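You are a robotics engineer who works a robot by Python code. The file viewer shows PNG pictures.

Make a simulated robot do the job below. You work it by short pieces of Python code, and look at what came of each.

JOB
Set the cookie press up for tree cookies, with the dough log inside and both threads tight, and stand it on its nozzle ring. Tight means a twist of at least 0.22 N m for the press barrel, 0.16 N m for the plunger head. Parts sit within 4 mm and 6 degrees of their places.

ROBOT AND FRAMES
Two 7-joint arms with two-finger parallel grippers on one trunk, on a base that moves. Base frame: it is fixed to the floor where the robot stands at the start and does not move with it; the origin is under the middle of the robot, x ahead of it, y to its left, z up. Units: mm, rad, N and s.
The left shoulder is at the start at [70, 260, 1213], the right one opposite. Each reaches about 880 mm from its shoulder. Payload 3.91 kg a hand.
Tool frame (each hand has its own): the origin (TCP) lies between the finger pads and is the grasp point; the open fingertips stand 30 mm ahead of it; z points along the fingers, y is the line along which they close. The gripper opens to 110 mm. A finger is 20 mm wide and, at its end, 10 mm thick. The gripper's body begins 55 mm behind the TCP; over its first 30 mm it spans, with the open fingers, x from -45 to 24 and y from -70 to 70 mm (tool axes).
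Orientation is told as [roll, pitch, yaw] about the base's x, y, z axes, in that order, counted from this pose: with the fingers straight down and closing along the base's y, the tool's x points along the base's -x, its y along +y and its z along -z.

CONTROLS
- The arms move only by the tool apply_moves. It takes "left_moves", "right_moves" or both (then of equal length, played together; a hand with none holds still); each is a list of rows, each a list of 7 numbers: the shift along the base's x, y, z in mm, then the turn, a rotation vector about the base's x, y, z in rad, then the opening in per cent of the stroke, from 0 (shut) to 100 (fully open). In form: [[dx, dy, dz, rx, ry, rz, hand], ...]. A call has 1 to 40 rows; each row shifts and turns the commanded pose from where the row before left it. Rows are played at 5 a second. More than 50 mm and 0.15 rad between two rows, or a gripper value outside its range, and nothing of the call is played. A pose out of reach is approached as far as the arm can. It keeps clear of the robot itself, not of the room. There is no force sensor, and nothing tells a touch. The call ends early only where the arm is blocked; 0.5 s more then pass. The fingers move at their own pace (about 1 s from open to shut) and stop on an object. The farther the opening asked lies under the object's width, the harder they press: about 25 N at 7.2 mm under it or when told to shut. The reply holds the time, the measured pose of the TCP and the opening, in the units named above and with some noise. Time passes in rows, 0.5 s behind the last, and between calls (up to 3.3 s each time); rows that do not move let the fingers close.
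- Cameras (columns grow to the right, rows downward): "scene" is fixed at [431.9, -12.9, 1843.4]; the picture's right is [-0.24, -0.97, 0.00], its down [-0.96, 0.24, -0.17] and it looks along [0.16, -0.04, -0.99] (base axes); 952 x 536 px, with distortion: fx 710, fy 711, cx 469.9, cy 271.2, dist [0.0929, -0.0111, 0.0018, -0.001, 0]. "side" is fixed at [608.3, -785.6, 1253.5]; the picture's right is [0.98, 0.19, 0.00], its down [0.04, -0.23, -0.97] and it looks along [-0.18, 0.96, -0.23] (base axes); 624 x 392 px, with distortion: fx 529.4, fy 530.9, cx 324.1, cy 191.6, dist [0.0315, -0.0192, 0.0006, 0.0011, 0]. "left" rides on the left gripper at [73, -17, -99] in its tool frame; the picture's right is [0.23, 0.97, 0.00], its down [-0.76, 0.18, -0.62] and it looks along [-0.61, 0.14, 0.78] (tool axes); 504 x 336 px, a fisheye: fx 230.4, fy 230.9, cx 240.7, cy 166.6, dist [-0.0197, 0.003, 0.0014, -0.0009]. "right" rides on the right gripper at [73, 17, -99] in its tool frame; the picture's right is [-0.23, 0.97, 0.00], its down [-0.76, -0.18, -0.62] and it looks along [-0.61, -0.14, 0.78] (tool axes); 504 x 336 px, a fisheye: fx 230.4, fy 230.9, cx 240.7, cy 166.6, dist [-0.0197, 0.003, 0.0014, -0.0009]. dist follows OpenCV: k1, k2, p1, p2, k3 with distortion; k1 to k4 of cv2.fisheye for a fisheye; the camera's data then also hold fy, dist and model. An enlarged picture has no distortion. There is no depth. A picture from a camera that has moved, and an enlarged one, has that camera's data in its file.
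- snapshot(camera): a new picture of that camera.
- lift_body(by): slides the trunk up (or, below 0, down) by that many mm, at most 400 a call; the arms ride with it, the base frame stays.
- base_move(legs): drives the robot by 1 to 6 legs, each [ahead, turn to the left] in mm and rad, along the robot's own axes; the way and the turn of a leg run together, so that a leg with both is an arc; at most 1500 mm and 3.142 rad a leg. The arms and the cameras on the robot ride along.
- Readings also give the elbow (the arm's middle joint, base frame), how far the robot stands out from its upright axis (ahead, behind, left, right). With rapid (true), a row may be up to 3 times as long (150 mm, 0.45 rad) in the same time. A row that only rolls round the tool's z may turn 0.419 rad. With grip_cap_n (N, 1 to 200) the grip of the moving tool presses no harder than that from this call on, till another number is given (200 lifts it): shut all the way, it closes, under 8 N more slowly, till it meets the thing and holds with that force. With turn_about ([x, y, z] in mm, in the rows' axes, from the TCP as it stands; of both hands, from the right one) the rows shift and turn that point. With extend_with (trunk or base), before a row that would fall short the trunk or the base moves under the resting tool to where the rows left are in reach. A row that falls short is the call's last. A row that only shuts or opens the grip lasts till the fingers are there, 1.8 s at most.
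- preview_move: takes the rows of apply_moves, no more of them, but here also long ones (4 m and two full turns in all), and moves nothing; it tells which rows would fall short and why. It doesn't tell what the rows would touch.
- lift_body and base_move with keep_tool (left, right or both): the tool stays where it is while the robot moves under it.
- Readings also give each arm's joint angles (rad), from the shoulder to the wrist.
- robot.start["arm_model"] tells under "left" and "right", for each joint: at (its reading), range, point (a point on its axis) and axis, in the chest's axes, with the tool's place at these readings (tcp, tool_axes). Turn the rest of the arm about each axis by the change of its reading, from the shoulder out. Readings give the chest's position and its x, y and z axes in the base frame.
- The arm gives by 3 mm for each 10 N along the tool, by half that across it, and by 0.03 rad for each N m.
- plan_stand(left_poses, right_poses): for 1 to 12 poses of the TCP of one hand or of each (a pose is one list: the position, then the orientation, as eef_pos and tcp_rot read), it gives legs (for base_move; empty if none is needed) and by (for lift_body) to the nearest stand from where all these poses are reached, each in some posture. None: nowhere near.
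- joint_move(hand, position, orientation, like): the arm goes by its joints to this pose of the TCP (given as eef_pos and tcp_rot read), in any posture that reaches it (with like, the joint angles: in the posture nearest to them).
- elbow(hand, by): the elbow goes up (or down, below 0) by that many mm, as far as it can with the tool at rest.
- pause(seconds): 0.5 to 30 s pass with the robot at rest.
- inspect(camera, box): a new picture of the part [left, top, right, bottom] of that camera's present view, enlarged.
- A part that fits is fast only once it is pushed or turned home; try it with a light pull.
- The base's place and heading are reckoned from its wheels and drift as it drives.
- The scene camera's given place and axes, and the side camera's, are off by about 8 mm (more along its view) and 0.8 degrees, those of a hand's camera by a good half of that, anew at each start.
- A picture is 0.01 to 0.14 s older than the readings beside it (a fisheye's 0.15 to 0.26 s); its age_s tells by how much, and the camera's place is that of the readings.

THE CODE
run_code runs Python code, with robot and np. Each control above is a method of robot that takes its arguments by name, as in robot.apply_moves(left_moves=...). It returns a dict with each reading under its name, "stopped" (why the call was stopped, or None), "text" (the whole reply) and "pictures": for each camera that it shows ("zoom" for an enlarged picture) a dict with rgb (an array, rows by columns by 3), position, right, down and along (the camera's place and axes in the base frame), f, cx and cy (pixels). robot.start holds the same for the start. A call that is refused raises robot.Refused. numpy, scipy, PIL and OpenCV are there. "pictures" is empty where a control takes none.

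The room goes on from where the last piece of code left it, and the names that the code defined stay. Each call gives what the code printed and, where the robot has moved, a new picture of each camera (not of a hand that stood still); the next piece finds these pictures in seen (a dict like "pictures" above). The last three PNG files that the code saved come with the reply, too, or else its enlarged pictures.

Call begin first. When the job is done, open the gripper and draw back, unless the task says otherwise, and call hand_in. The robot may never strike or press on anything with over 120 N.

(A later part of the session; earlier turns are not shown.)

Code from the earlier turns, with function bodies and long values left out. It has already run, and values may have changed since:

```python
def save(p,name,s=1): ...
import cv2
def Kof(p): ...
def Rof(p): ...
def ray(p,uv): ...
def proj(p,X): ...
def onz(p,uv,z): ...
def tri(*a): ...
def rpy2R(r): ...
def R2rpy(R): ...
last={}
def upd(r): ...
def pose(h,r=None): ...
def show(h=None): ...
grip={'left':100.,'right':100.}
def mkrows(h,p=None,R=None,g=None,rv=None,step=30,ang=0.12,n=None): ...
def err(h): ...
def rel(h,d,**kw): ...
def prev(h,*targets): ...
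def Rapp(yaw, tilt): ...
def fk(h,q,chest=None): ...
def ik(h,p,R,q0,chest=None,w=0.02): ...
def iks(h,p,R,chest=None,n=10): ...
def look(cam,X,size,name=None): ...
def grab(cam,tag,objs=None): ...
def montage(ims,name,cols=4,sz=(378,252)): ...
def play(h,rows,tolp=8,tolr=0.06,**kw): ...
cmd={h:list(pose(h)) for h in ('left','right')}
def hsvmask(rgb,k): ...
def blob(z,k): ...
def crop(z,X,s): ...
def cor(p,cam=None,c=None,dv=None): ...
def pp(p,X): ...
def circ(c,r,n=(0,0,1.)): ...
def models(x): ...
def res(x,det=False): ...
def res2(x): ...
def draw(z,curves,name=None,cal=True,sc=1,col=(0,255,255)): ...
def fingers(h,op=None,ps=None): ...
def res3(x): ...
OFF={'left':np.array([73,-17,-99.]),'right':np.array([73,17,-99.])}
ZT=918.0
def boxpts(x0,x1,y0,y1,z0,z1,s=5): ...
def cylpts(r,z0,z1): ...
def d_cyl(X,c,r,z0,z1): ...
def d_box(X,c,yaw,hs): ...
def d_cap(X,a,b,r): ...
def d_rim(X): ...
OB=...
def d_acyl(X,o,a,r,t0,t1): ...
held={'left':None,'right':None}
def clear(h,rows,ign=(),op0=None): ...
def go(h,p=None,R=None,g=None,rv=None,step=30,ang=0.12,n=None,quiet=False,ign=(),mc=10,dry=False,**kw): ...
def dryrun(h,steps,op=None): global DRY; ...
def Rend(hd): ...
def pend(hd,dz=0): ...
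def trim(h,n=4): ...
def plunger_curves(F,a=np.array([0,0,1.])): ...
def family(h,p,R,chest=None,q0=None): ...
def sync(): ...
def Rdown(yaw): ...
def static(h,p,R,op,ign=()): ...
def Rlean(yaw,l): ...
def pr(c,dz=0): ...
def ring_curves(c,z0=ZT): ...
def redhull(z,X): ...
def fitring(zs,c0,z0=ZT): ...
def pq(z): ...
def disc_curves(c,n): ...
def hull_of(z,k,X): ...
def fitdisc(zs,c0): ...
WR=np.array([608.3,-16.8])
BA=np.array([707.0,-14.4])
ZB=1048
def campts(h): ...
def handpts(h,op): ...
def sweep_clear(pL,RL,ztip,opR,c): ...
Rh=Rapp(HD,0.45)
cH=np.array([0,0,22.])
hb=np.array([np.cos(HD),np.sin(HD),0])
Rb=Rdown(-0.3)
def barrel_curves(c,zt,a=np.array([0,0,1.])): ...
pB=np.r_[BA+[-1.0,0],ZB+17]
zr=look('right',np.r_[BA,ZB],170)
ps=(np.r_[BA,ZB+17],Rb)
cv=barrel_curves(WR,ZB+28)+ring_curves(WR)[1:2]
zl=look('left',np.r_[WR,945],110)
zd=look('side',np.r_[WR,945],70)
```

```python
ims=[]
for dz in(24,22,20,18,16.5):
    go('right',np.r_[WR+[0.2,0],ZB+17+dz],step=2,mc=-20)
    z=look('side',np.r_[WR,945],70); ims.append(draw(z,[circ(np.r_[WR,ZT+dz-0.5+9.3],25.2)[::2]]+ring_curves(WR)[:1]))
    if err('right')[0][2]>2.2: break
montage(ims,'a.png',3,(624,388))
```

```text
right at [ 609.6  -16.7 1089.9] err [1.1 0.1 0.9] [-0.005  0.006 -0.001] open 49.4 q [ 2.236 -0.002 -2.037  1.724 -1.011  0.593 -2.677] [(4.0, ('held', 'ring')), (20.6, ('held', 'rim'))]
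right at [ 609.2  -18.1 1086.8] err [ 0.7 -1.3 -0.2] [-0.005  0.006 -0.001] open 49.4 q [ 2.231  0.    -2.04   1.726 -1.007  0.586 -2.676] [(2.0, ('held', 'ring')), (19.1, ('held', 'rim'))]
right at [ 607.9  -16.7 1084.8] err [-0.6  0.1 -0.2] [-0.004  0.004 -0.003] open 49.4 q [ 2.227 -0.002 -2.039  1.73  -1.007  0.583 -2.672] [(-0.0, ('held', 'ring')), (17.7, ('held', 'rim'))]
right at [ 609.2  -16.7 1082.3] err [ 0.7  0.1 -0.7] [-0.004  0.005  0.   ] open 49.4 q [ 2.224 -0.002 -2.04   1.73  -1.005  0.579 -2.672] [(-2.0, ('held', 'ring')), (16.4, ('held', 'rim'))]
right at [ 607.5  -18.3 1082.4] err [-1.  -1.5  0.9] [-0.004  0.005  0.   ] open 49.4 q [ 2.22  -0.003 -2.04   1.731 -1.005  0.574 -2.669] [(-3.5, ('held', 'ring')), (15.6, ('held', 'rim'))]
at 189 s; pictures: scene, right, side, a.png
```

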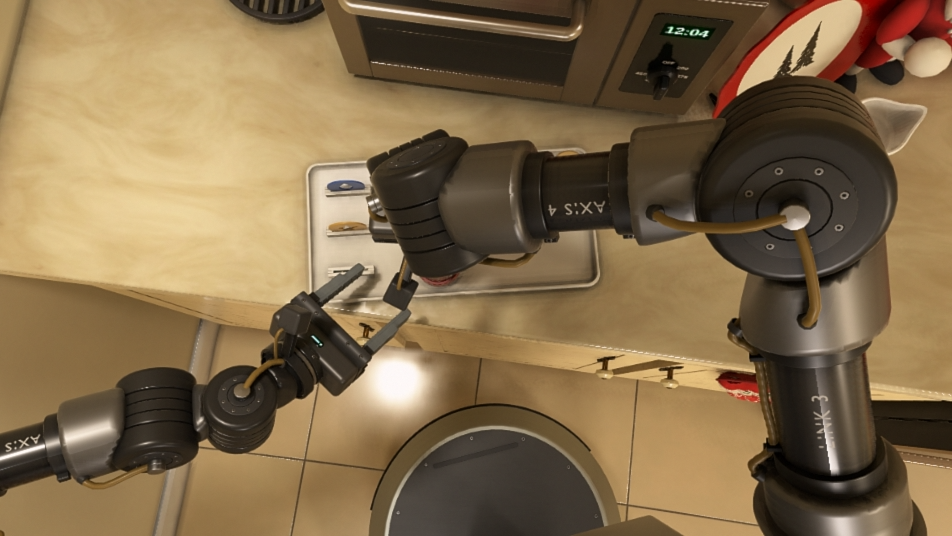

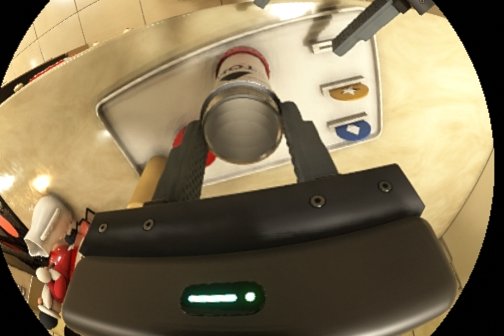

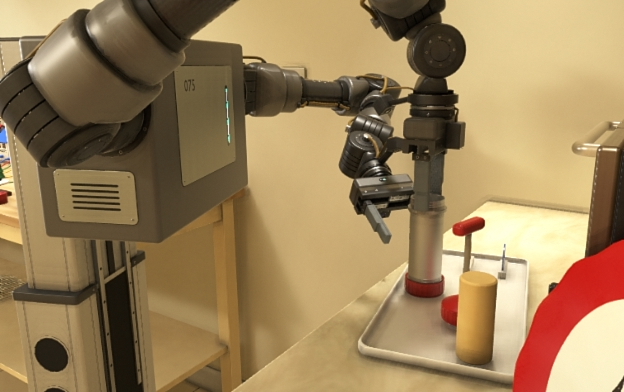

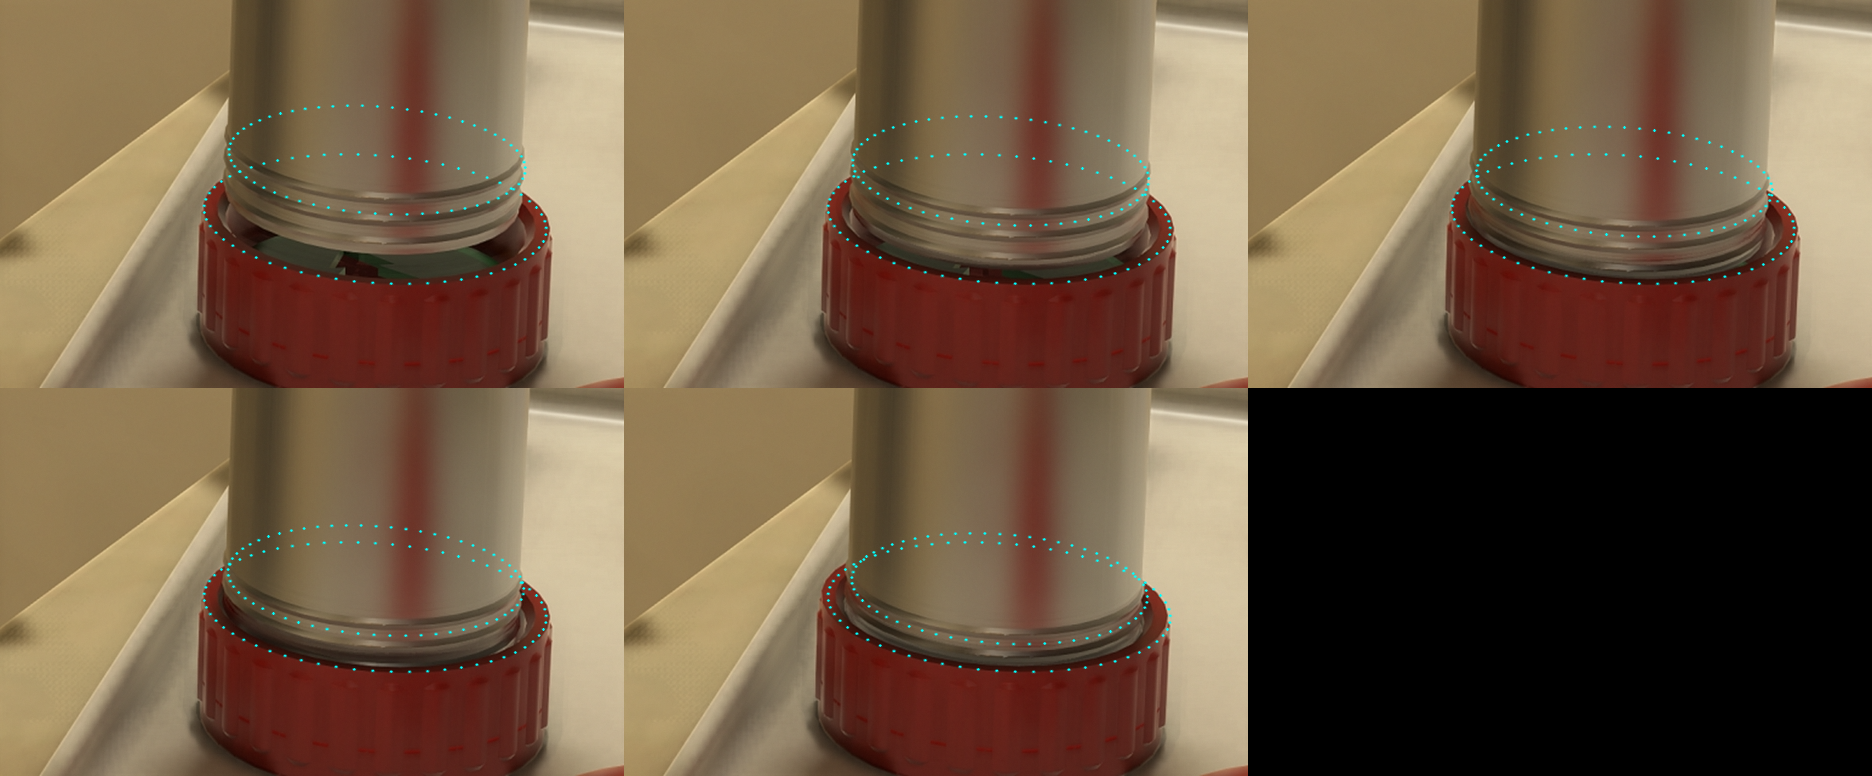

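```python
def profile(cam,c,r,z0,z1,half=0.25,ang=None,z=None):
    z=z or look(cam,np.r_[c,(z0+z1)/2],70); p=cor(z); d=p['position'][:2]-c; a0=np.arctan2(d[1],d[0]) if ang is None else ang
    zz=np.arange(z0,z1,0.1); A=a0+np.linspace(-half,half,15)
    X=np.array([[c[0]+r*np.cos(a),c[1]+r*np.sin(a),h] for h in zz for a in A]); u=pp(p,X)[0].astype(np.float32)
    g=cv2.cvtColor(z['rgb'],cv2.COLOR_RGB2GRAY).astype(np.float32)
    return zz,cv2.remap(g,u[:,0].reshape(len(zz),-1),u[:,1].reshape(len(zz),-1),cv2.INTER_LINEAR).mean(1),z
def flange_z(c,guess):
    # lower near edge of the flange: strongest bright(above)->dark(below) step
    zz,g,z=profile('side',c,28,guess-9,guess+9); from scipy.ndimage import gaussian_filter1d as gf
    return zz,gf(g,2,order=1),z
zz,dg,z=flange_z(WR,ZB+16.5-17.5); i=np.argsort(-np.abs(dg)); 
from scipy.signal import find_peaks
pk=find_peaks(np.abs(dg),height=0.2*np.abs(dg).max())[0]; print([(round(zz[k],1),round(float(dg[k]),2)) for k in pk])
draw(z,[circ(np.r_[WR,ZB+16.5-17.5],28)[::2]],'a.png',sc=1.5)
```

```text
[(np.float64(1043.1), -1.89), (np.float64(1044.1), -3.56), (np.float64(1046.4), 7.18), (np.float64(1048.0), -2.51), (np.float64(1050.0), 2.18), (np.float64(1050.5), -4.25)]
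at 189 s; pictures: a.png
```

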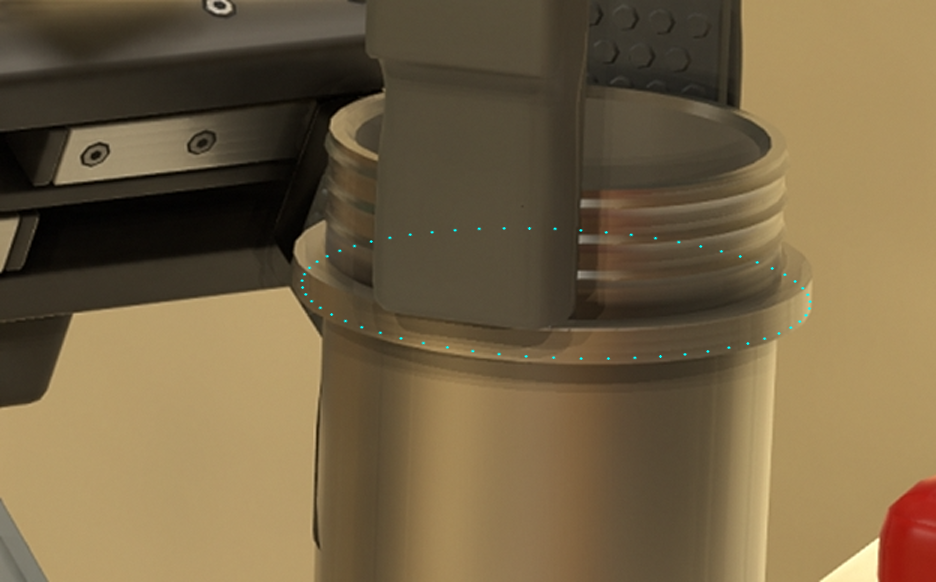

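```python
FZ=1046.4
def fz(c=None):
    global FZ
    zz,dg,z=flange_z(WR if c is None else c,FZ); m=np.abs(zz-FZ)<4.5; FZ=float(zz[m][np.argmax(dg[m])]); return round(FZ,1)
ims=[]
for dz in(15,13.5,12):
    f0=FZ
    go('right',np.r_[WR+[0.2,0],ZB+17+dz],step=2,mc=-20); print('flange',fz())
    z=look('side',np.r_[WR,945],70); ims.append(draw(z,ring_curves(WR)[:1]))
    if f0-FZ<0.5: break
montage(ims,'a.png',3,(624,388))
```

```text
right at [ 607.7  -18.3 1082.5] err [-0.8 -1.5  2.5] [-0.004  0.005  0.   ] open 49.4 q [ 2.22  -0.003 -2.04   1.731 -1.005  0.576 -2.67 ] [(-5.0, ('held', 'ring')), (14.8, ('held', 'rim'))]
flange 1046.8
at 189 s; pictures: scene, side, a.png
```

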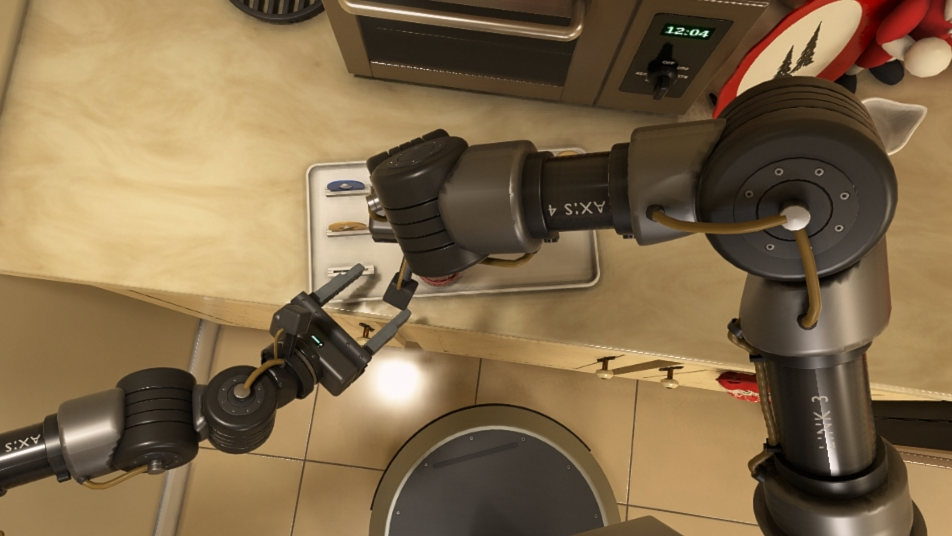

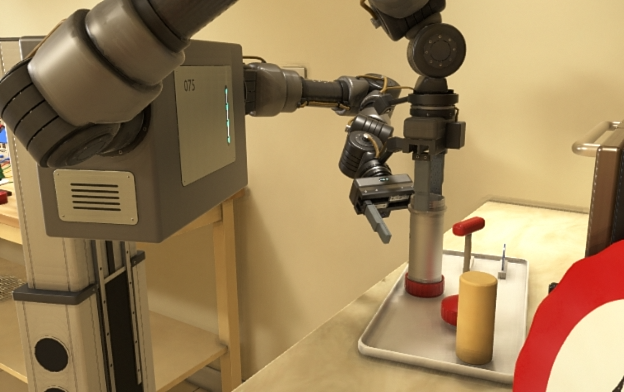

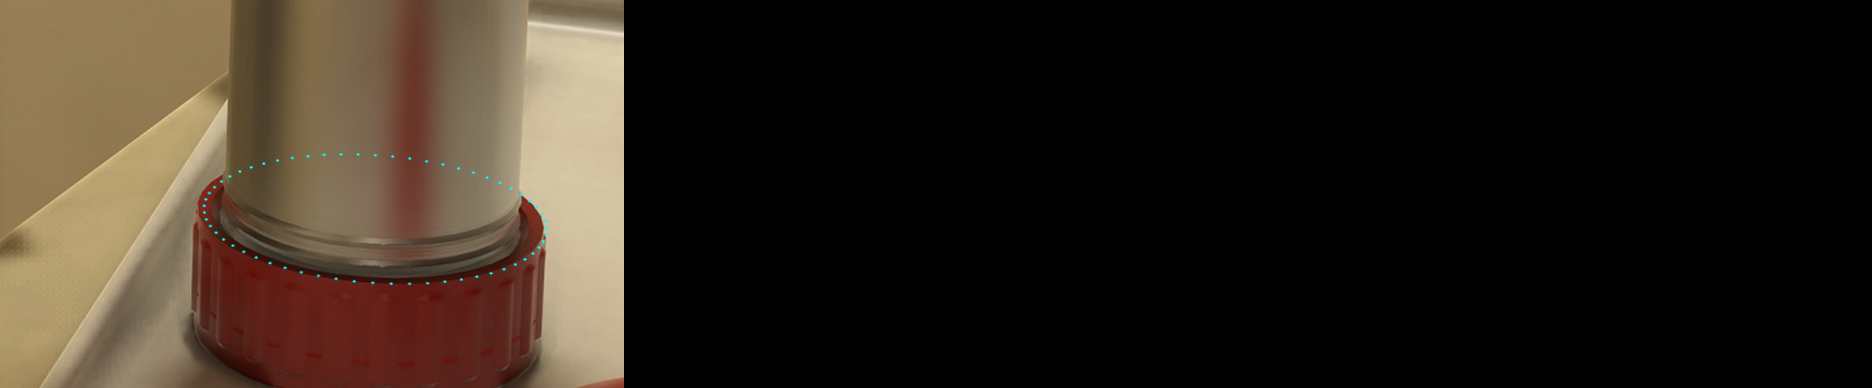

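```python
go('right',np.r_[WR+[0.2,0],ZB+17+15.8],step=2,mc=-20)
zl=look('left',np.r_[WR,930],90); zd=look('side',np.r_[WR,930],70)
WR2=np.array([607.5,-16.0])
montage([draw(z,ring_curves(WR2)[:1]+[circ(np.r_[WR2,ZT],29)[::2]],sc=1.5) for z in(zl,zd)],'c.png',2,(800,560))
pH=np.r_[WR2,ZT+19.5]-Rh@cH
go('left',pH-hb*48+[0,0,25],Rh,step=12,ang=0.06,g=64,mc=6,ign=('ring',))
trim('left')
go('left',pH+[0,0,4],Rh,step=8,mc=4,ign=('ring',))
trim('left')
zl=look('left',np.r_[WR,935],130); zd=look('side',np.r_[WR,940],90)
cv=ring_curves(WR2)[:1]+fingers('left',ps=cmd['left'])
draw(zl,cv,'a.png',sc=1.5); draw(zd,cv,'b.png',sc=1.5)
```

```text
right at [ 608.   -18.1 1081.9] err [-0.5 -1.3  1.1] [-0.004  0.005  0.   ] open 49.4 q [ 2.22  -0.003 -2.042  1.73  -1.004  0.574 -2.67 ] [(-4.2, ('held', 'ring')), (15.2, ('held', 'rim'))]
left at [561.4  32.7 970. ] err [ 1.144  0.056 -2.069] [ 0.006 -0.003 -0.001] open 70.5 q [ 1.169  0.635 -1.787  2.426  0.115 -1.077 -1.918] [(25.1, ('finger', 'rim')), (26.1, ('finger', 'other'))]
trim [ 0.744  0.356 -0.719  0.005 -0.004 -0.002] sd [0.505 0.579 0.594 0.    0.001 0.001]
left at [594.9  -3.9 951.9] err [ 1.202 -2.111  0.831] [-0.     0.007  0.001] open 70.5 q [ 1.222  0.529 -1.838  2.258  0.103 -1.002 -1.822] [(7.0, ('finger', 'rim')), (9.9, ('finger', 'other'))]
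trim [ 0.202  0.164  0.406 -0.001  0.006  0.001] sd [0.406 1.083 0.217 0.001 0.001 0.   ]
at 197 s; pictures: scene, left, side, c.png, a.png, b.png
```

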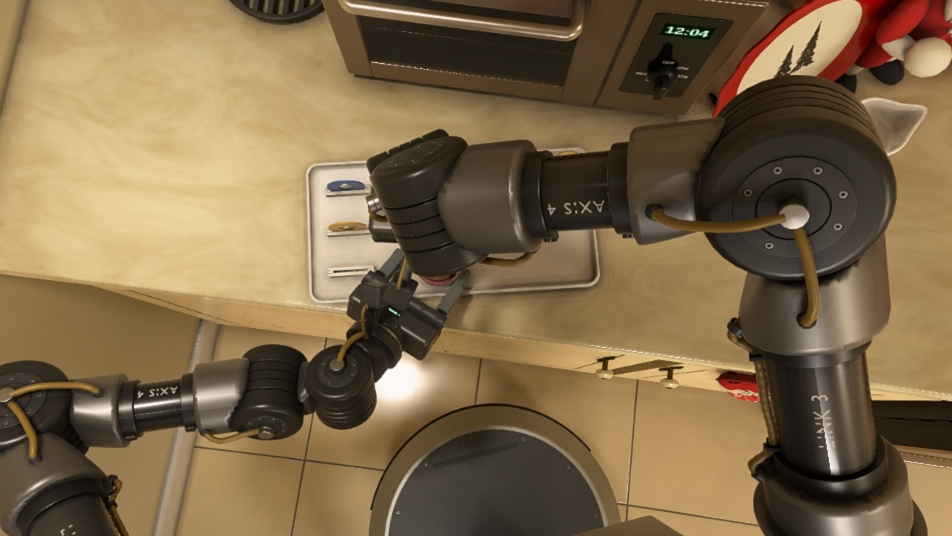

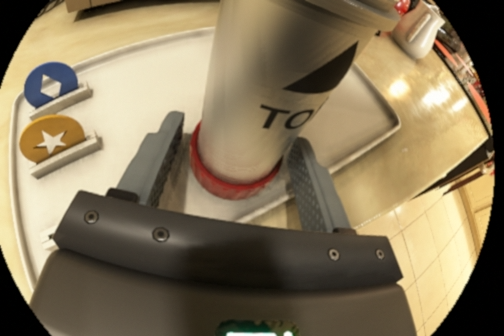

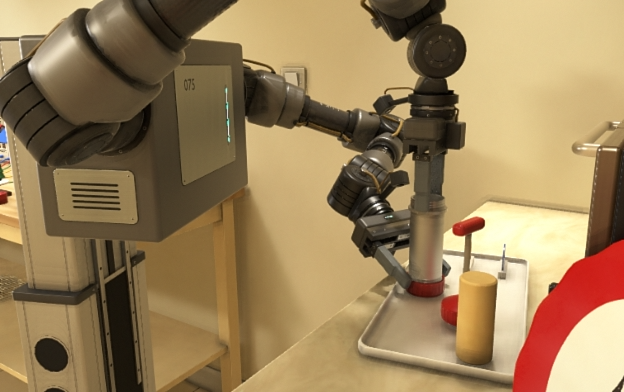

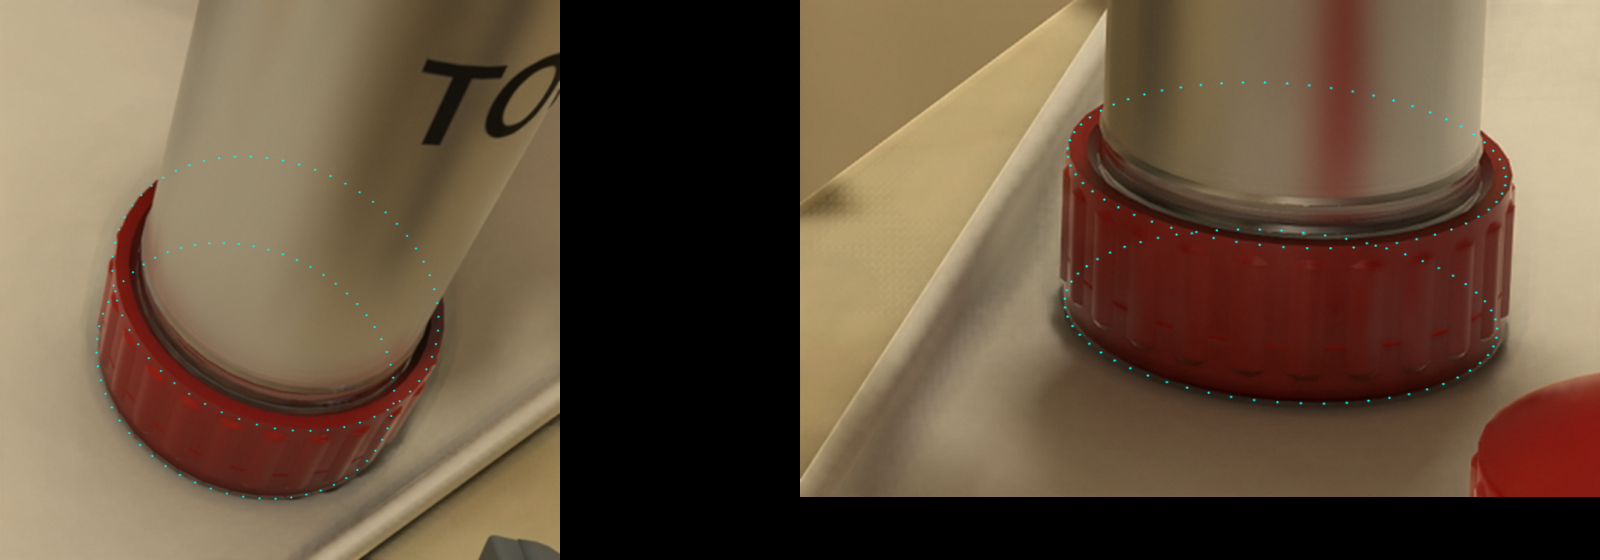

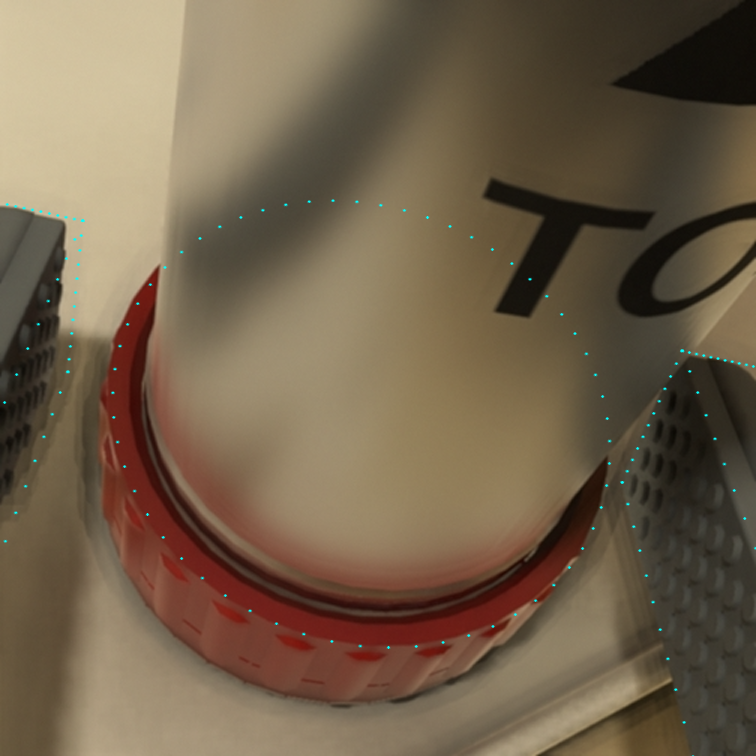

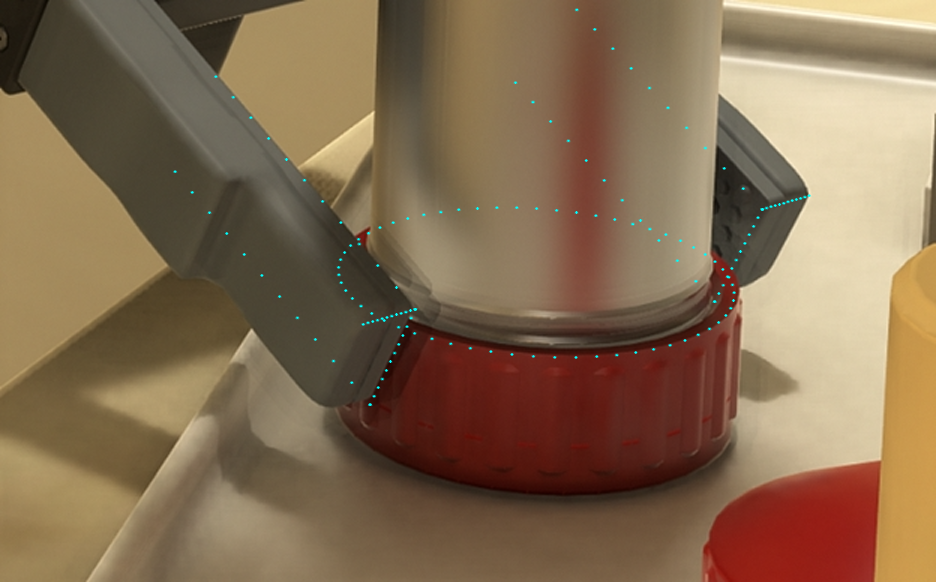

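```python
go('left',pH,Rh,step=3,mc=2,ign=('ring',))
go('left',g=0,mc=2,ign=('ring',),grip_cap_n=25); go('left',g=0,mc=2,ign=('ring',))
print('flange',fz(WR2))
zl0=look('left',np.r_[WR,935],130)
go('right',g=0,mc=-20,grip_cap_n=12)
ang=0.; LOG=[]
def lyaw(): 
    e=err('left'); return e[1]
def turn(a,dz=0.,n=None,gauge=None):
    global ang
    n=n or max(1,int(np.ceil(abs(a)/0.14)))
    play('right',[[0,0,dz/n,0,0,-a/n,grip['right']]]*n,tolr=0.1); ang+=a
    e=err('right'); f=(gauge or (lambda:fz(WR2)))()
    LOG.append((ang,f,*e[0],*e[1],*lyaw()))
    print('ang %.2f h %.1f cmdz %.1f'%(ang,f,cmd['right'][0][2]),'err',e[0].round(1),(e[1]*1e3).round(1),'L',(lyaw()*1e3).round(1),'q7',last['right_joint angles'][6],'op',last['right_opening'])
zr0=look('right',np.r_[WR,1030],120)
for i in range(4): turn(0.42,-0.2)
zr1=look('right',np.r_[WR,1030],120); zl1=look('left',np.r_[WR,935],130)
montage([z['rgb'] for z in(zr0,zr1,zl0,zl1)],'a.png',4,(450,450))
```

```text
left at [594.5  -0.9 945.5] err [ 0.802  0.889 -1.569] [-0.004 -0.002  0.002] open 70.5 q [ 1.185  0.532 -1.829  2.255  0.15  -0.997 -1.892] [(4.1, ('finger', 'rim')), (7.0, ('finger', 'tray'))]
left at [594.2  -0.7 945.5] err [ 0.502  1.089 -1.569] [-0.004 -0.003 -0.002] open 58.0 q [ 1.183  0.534 -1.827  2.257  0.152 -0.997 -1.897] [(4.1, ('finger', 'rim')), (7.0, ('finger', 'tray'))]
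left at [594.2  -0.7 945.4] err [ 0.502  1.089 -1.669] [-0.004 -0.004 -0.003] open 58.0 q [ 1.183  0.534 -1.827  2.257  0.152 -0.997 -1.897] [(3.9, ('finger', 'other')), (5.8, ('finger', 'rim'))]
flange 1046.0
right at [ 609.3  -17.9 1080.6] err [ 0.8 -1.1 -0.2] [-0.001  0.001 -0.003] open 49.8 q [ 2.218  0.    -2.04   1.735 -1.002  0.567 -2.669] [(-4.2, ('held', 'ring')), (3.9, ('held', 'other'))]
ang 0.42 h 1045.9 cmdz 1080.6 err [ 0.3 -0.6  0.2] [ 1.4  0.1 -5. ] L [-0.9 -5.1 -4.3] q7 -2.264 op 49.8
ang 0.84 h 1045.3 cmdz 1080.4 err [-0.1  0.1  0.7] [ 0.6  3.6 -4. ] L [-3.7 -3.6 -4.6] q7 -1.866 op 49.8
ang 1.26 h 1045.4 cmdz 1080.2 err [-1.1 -0.4 -0. ] [ 1.  2. -1.] L [-3.1 -7.2 -3.3] q7 -1.463 op 49.8
ang 1.68 h 1044.8 cmdz 1080.0 err [-1.4  0.  -0.5] [ 1.5  5.9 -4. ] L [-2.3 -2.2 -3.6] q7 -1.061 op 49.8
at 203 s; pictures: scene, right, left, side, a.png
```

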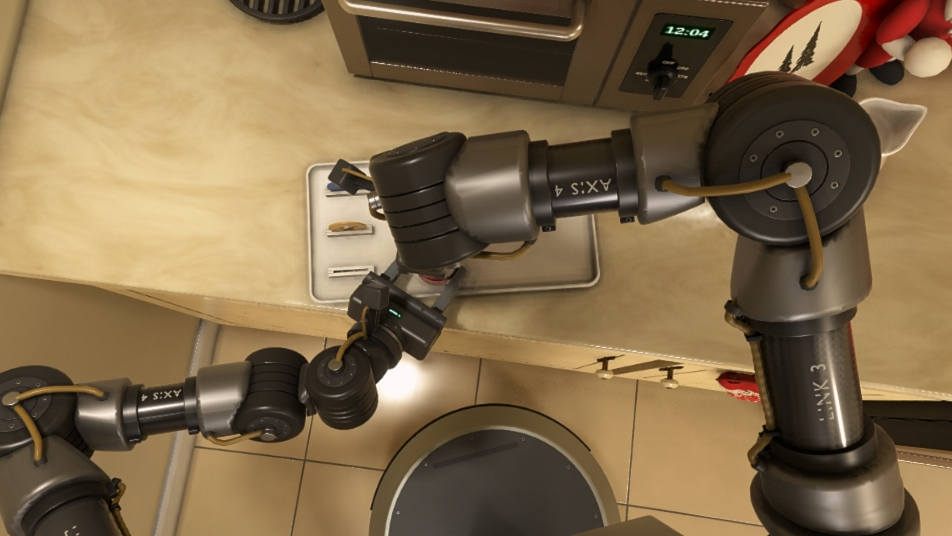

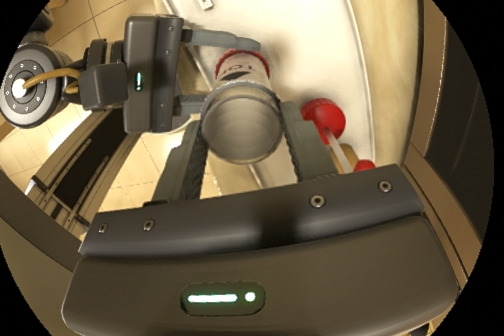

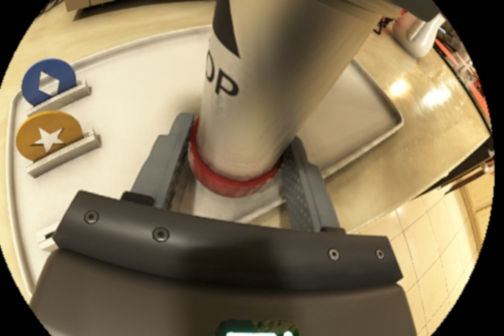

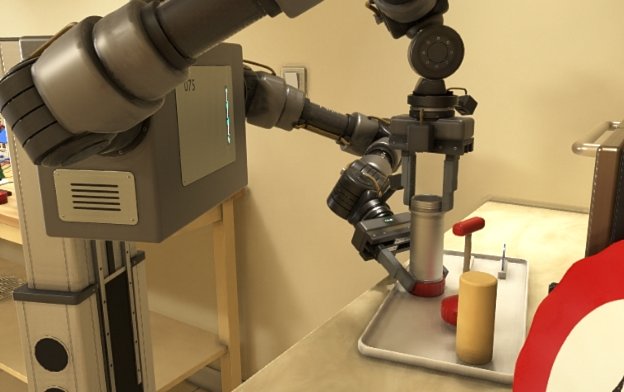

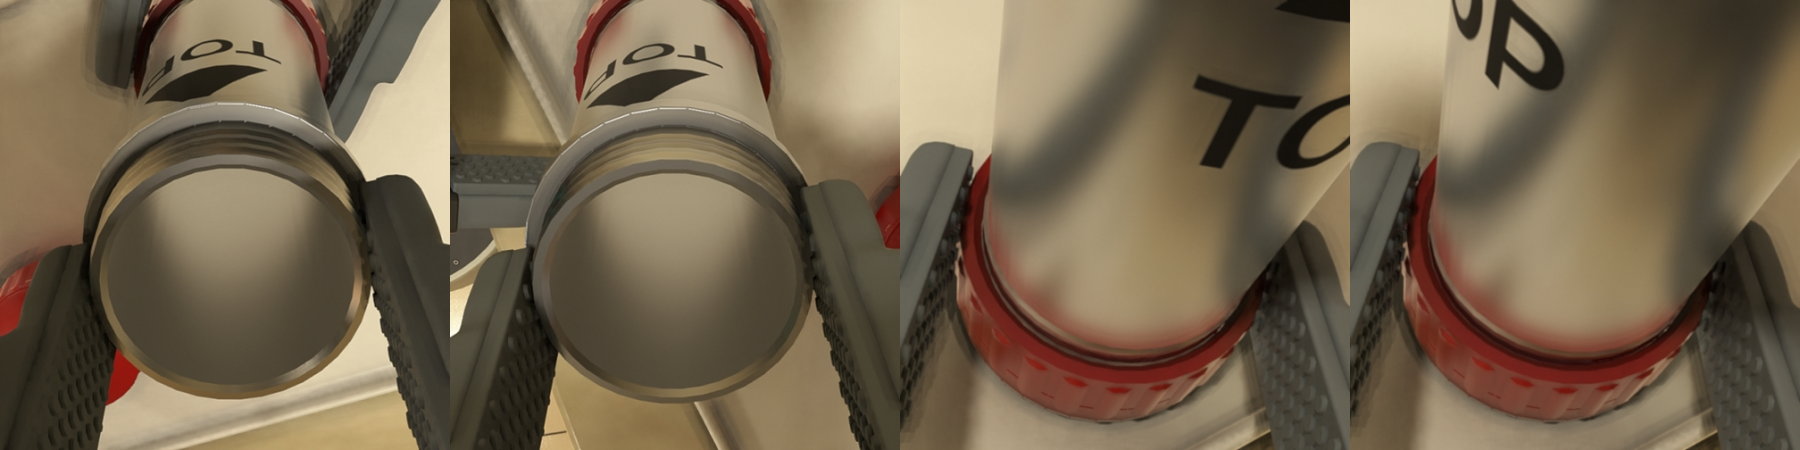

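```python
def labelang(show=None):
    # angle of the dark label on the barrel as seen in the right hand's own frame
    z=dict(robot.inspect(camera='right',box=[190,30,300,140])['pictures']['zoom']); z['cam']='right'
    Rc=Rof(z); Rt=pose('right')[1]; z['position']=OFF['right'].copy()
    for k in('right','down','along'): z[k]=Rt.T@z[k]
    p=cor(z); A=np.linspace(-1.1,1.1,221); H=np.arange(42,100,0.5)
    X=np.array([[25*np.cos(a),25*np.sin(a),h] for h in H for a in A]); u=pp(p,X)[0].astype(np.float32)
    g=cv2.cvtColor(z['rgb'],cv2.COLOR_RGB2GRAY).astype(np.float32)
    U=cv2.remap(g,u[:,0].reshape(len(H),-1),u[:,1].reshape(len(H),-1),cv2.INTER_LINEAR)
    if show: save(np.clip(U,0,255).astype(np.uint8),show,3)
    return U,A
def darkmap(U): return np.clip(1-U/np.maximum(np.percentile(U,85,axis=0),1)[None,:]-0.35,0,0.3)
U0,A=labelang('b.png')
def slip():
    U,_=labelang(); a,b=darkmap(U0),darkmap(U); sh=np.arange(-90,91)
    sc=[max((a*np.roll(np.roll(b,-s,1),v,0)).sum() for v in(-4,-2,0,2,4)) for s in sh]; return sh[np.argmax(sc)]*0.01
for i in range(9):
    turn(0.42,-0.28); s_=slip(); print('   slip',s_)
    if abs(s_)>0.08 or last['right_joint angles'][6]>2.6: break
zr1=look('right',np.r_[WR,1030],120); zl1=look('left',np.r_[WR,935],130); zd=look('side',np.r_[WR,940],90)
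montage([z['rgb'] for z in(zr1,zl1,zd)],'a.png',3,(560,450))
```

```text
ang 2.10 h 1044.3 cmdz 1079.7 err [-1.4 -0.3 -0.7] [ 5.   1.9 -2. ] L [-3.9 -2.  -2.3] q7 -0.635 op 49.8
   slip -0.01
ang 2.52 h 1044.0 cmdz 1079.4 err [-1.1 -0.4 -1.7] [ 6.3 -3.2 -3. ] L [-5.1 -0.8 -3.9] q7 -0.209 op 49.8
   slip 0.0
ang 2.94 h 1043.6 cmdz 1079.2 err [ 0.   0.1 -1.3] [ 3.8 -2.4 -5.2] L [-5.1  3.5 -5.2] q7 0.216 op 49.8
   slip 0.0
ang 3.36 h 1042.9 cmdz 1078.9 err [-1.4 -0.8 -0.3] [ 5.3 -0.8 -4.2] L [-0.6  1.8 -5.2] q7 0.639 op 49.8
   slip -0.01
ang 3.78 h 1042.5 cmdz 1078.6 err [-1.8 -0.7 -0.3] [ 1.9 -6.  -0.2] L [ 2.6 -3.   0.5] q7 1.061 op 49.8
   slip 0.02
ang 4.20 h 1042.1 cmdz 1078.3 err [-1.3 -0.6 -0.2] [ 0.   0.  -3.2] L [ 2.9 -3.3 -0.6] q7 1.471 op 49.8
   slip 0.0
ang 4.62 h 1042.3 cmdz 1078.0 err [ 0.1  0.2 -0.4] [-2.9  0.6 -3.2] L [-0.5 -7.  -5.7] q7 1.894 op 49.8
   slip 0.0
ang 5.04 h 1042.2 cmdz 1077.8 err [ 0.  -1.1  0. ] [0.6 0.8 1.8] L [ 0.6 -9.6 -5.3] q7 2.313 op 49.8
   slip 0.02
ang 5.46 h 1041.7 cmdz 1077.5 err [ 0. -1.  0.] [ 1.9 -1.2 -3.2] L [ 1.4 -7.6 -7.1] q7 2.724 op 49.8
   slip 0.01
at 213 s; pictures: scene, right, side, b.png, a.png
```

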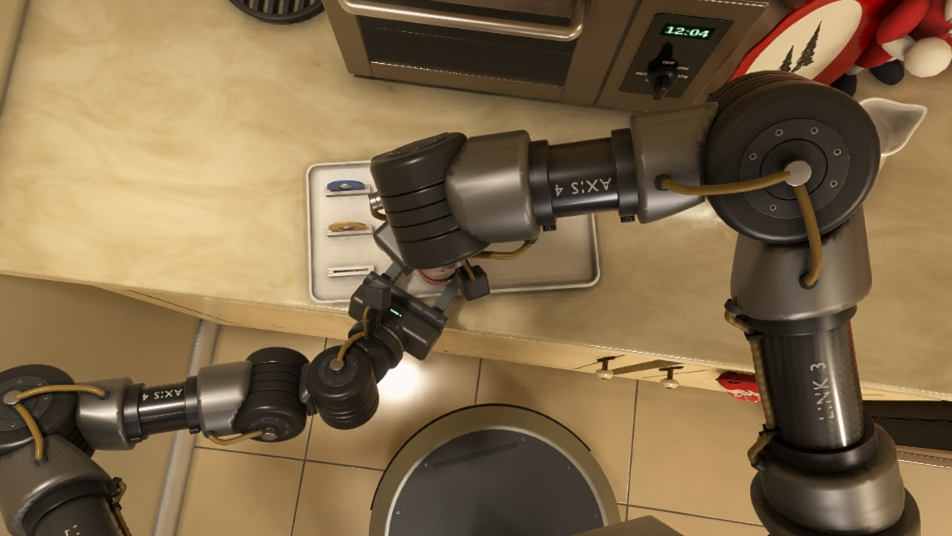

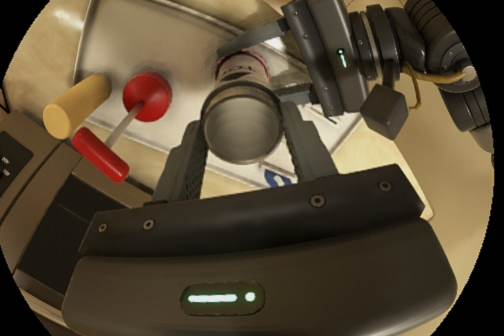

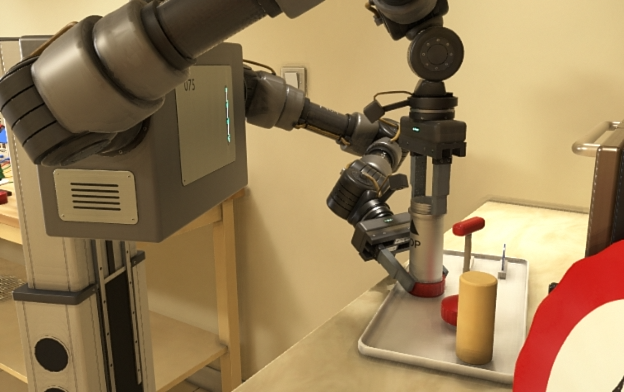

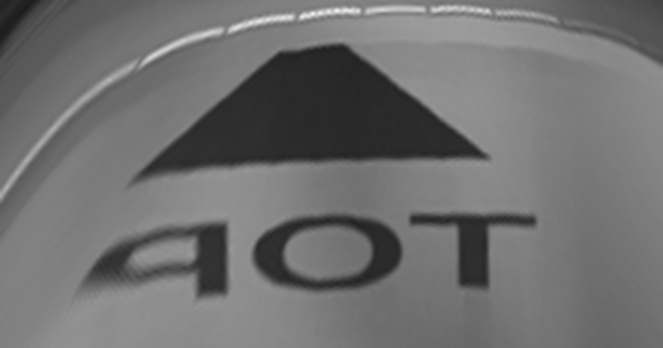

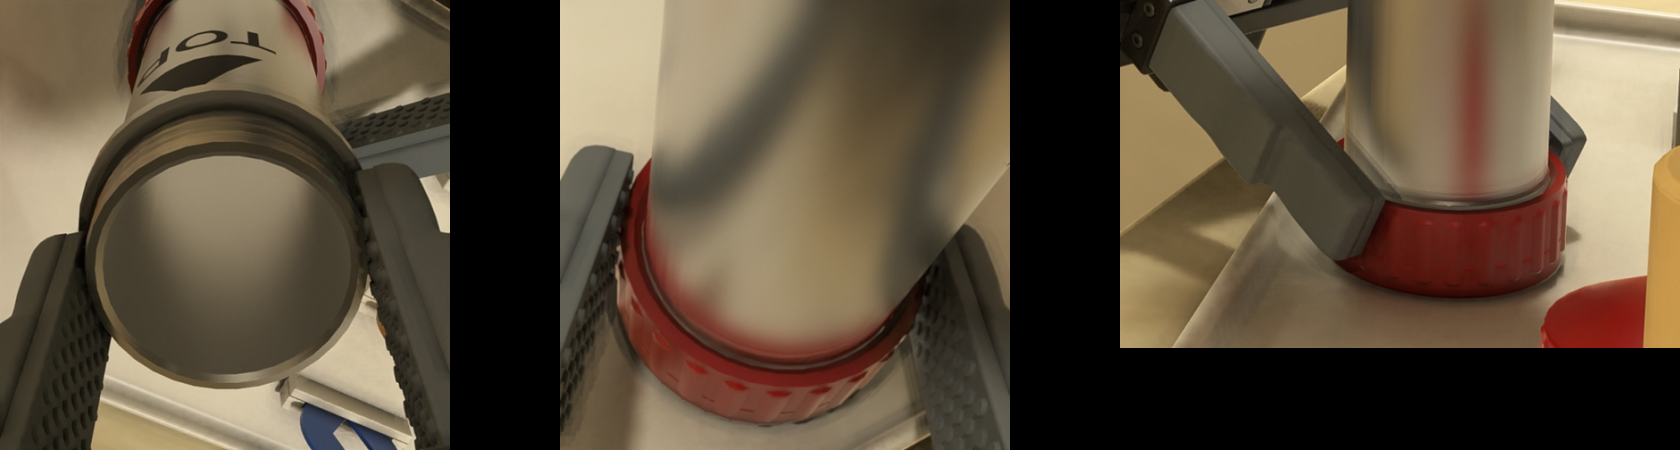

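```python
held['right']=None
go('right',g=54,mc=-20,n=2)
rel('right',[0,0,2],mc=-20)
go('right',rv=[0,0,5.5],ang=0.3,mc=3)
trim('right',2)
go('right',np.r_[WR2+[0.3,-0.8],FZ+3.5+1.5+30],Rdown(R2rpy(cmd['right'][1])[2]),mc=3)
print(fz(WR2))
go('right',g=0,mc=-20,grip_cap_n=12); go('right',g=0,mc=-20)
U0,A=labelang('b.png')
zr1=look('right',np.r_[WR,1030],120); zd=look('side',np.r_[WR,1010],200)
montage([z['rgb'] for z in(zr1,zd)],'a.png',2,(700,450))
```

```text
right at [ 608.7  -18.  1076.9] err [ 0.2  -1.2  -0.58] [-0.005  0.002 -0.004] open 59.6 q [ 2.084  0.037 -1.848  1.705 -1.251  0.475  2.724] [(19.4, ('finger', 'other')), (43.7, ('body', 'other'))]
right at [ 606.8  -18.3 1077.7] err [-1.7  -1.5  -1.78] [-0.005  0.001 -0.002] open 59.6 q [ 2.087  0.038 -1.847  1.707 -1.253  0.478  2.721] [(20.0, ('finger', 'other')), (45.6, ('body', 'other'))]
right at [ 608.3  -16.  1078.4] err [-0.2   0.8  -1.08] [-0.002  0.004  0.001] open 59.6 q [ 2.365 -0.086 -2.29   1.775 -0.649  0.637 -2.587] [(19.2, ('finger', 'other')), (45.3, ('body', 'other'))]
trim [-0.35  -1.2   -1.33  -0.001  0.003 -0.003] sd [0.85 0.1  0.55 0.   0.   0.  ]
right at [ 607.7  -15.5 1075.7] err [-0.1  1.3 -1. ] [ 0.001  0.003 -0.002] open 59.6 q [ 2.361 -0.089 -2.288  1.773 -0.649  0.634 -2.578] [(34.6, ('finger', 'other')), (54.2, ('body', 'other'))]
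1042.4
right at [ 607.7  -15.4 1076.1] err [-0.1  1.4 -0.6] [-0.002  0.005 -0.002] open 48.2 q [ 2.36  -0.091 -2.288  1.77  -0.651  0.639 -2.58 ] [(34.6, ('finger', 'other')), (54.2, ('body', 'other'))]
right at [ 607.8  -15.3 1076. ] err [ 0.   1.5 -0.7] [-0.002  0.005 -0.002] open 48.2 q [ 2.36  -0.091 -2.288  1.77  -0.651  0.639 -2.578] [(36.7, ('finger', 'other')), (54.2, ('body', 'other'))]
at 221 s; pictures: scene, right, side, b.png, a.png
```

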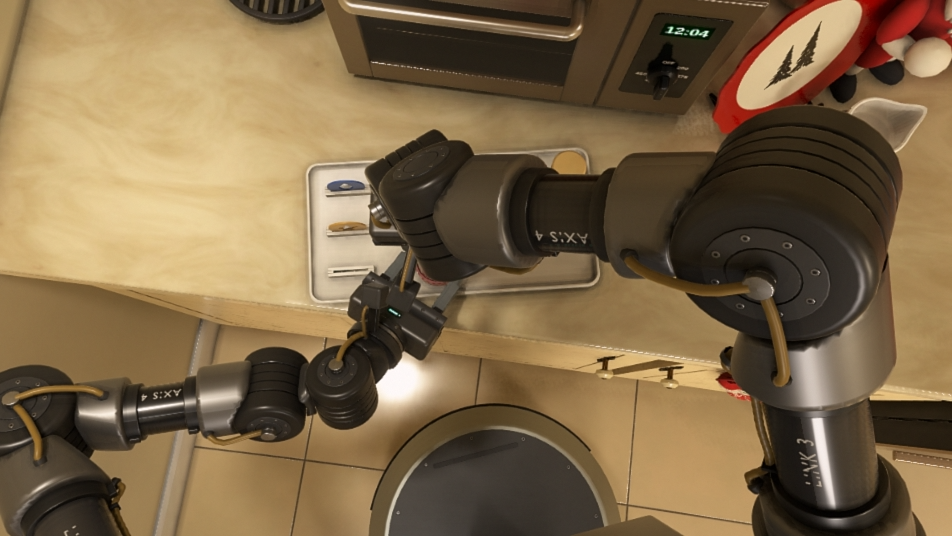

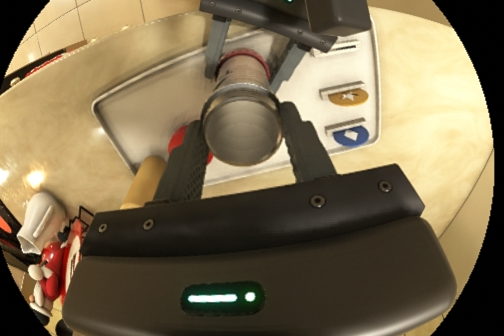

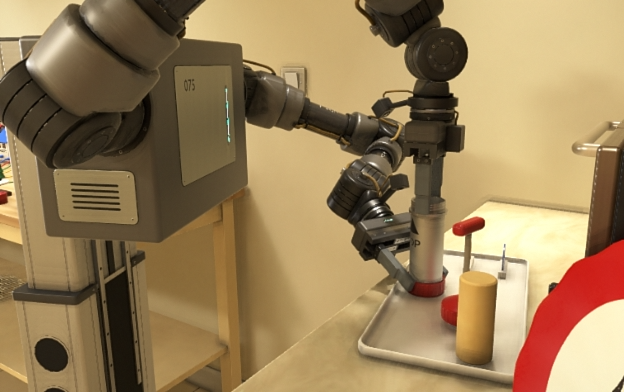

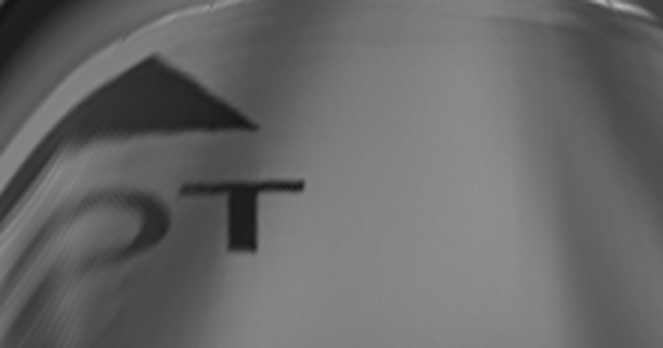

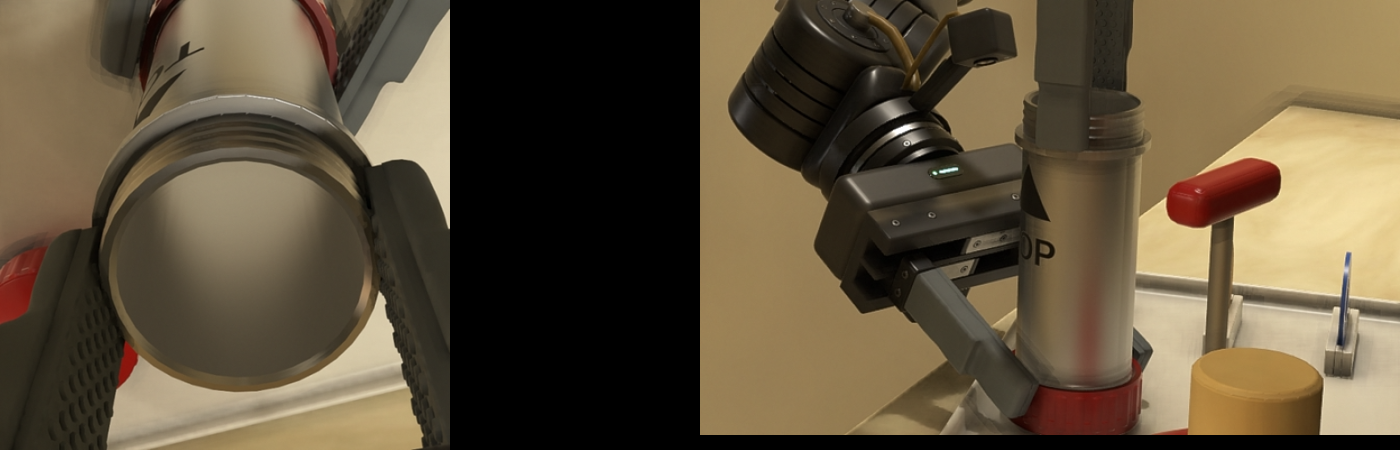

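```python
TPL=U0[52:90,58:108].copy()
def slip():
    U,_=labelang(); m=cv2.matchTemplate(U,TPL,cv2.TM_CCOEFF_NORMED); _,v,_,l=cv2.minMaxLoc(m); return round((l[0]-58)*0.01,2),round(v,2),l[1]-52
def ribs():
    return robot.inspect(camera='left',box=[180,130,300,215])['pictures']['zoom']['rgb']
rb0=ribs()
for i in range(14):
    turn(0.28,-0.18); s_=slip(); print('   slip',s_)
    if abs(s_[0])>0.06 or abs(err('right')[1][2])>0.015: break
montage([rb0,ribs()],'a.png',2,(504,400))
```

```text
ang 5.74 h 1042.0 cmdz 1076.5 err [-0.9  0.7  0.5] [-0.9  0.5 -2. ] L [-4.3  1.3 -3.7] q7 -2.318 op 48.2
   slip (0.02, 0.92, -2)
ang 6.02 h 1041.5 cmdz 1076.3 err [-0.7  0.5  0.2] [1.5 2.8 1. ] L [ 0.4  2.2 -3.3] q7 -2.061 op 48.2
   slip (0.04, 0.8, -3)
ang 6.30 h 1041.3 cmdz 1076.2 err [0.2 0.3 0.5] [4.  0.9 2. ] L [ 0.4  2.2 -3.3] q7 -1.801 op 48.2
   slip (0.01, 0.91, 0)
ang 6.58 h 1041.6 cmdz 1076.0 err [0.  0.5 0.9] [ 2.6  2.5 -1. ] L [-3.6 -2.3 -2.4] q7 -1.536 op 48.2
   slip (0.04, 0.71, -3)
ang 6.86 h 1041.4 cmdz 1075.8 err [0.2 0.2 1. ] [ 1.  -0.1  5. ] L [-3.6 -2.3 -4.4] q7 -1.281 op 48.2
   slip (0.0, 0.8, 1)
ang 7.14 h 1041.3 cmdz 1075.6 err [0.6 0.4 1.1] [ 2.   2.4 -1. ] L [-2.7  1.  -3. ] q7 -1.009 op 48.2
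   slip (0.38, 0.65, -47)
at 227 s; pictures: scene, right, side, a.png
```

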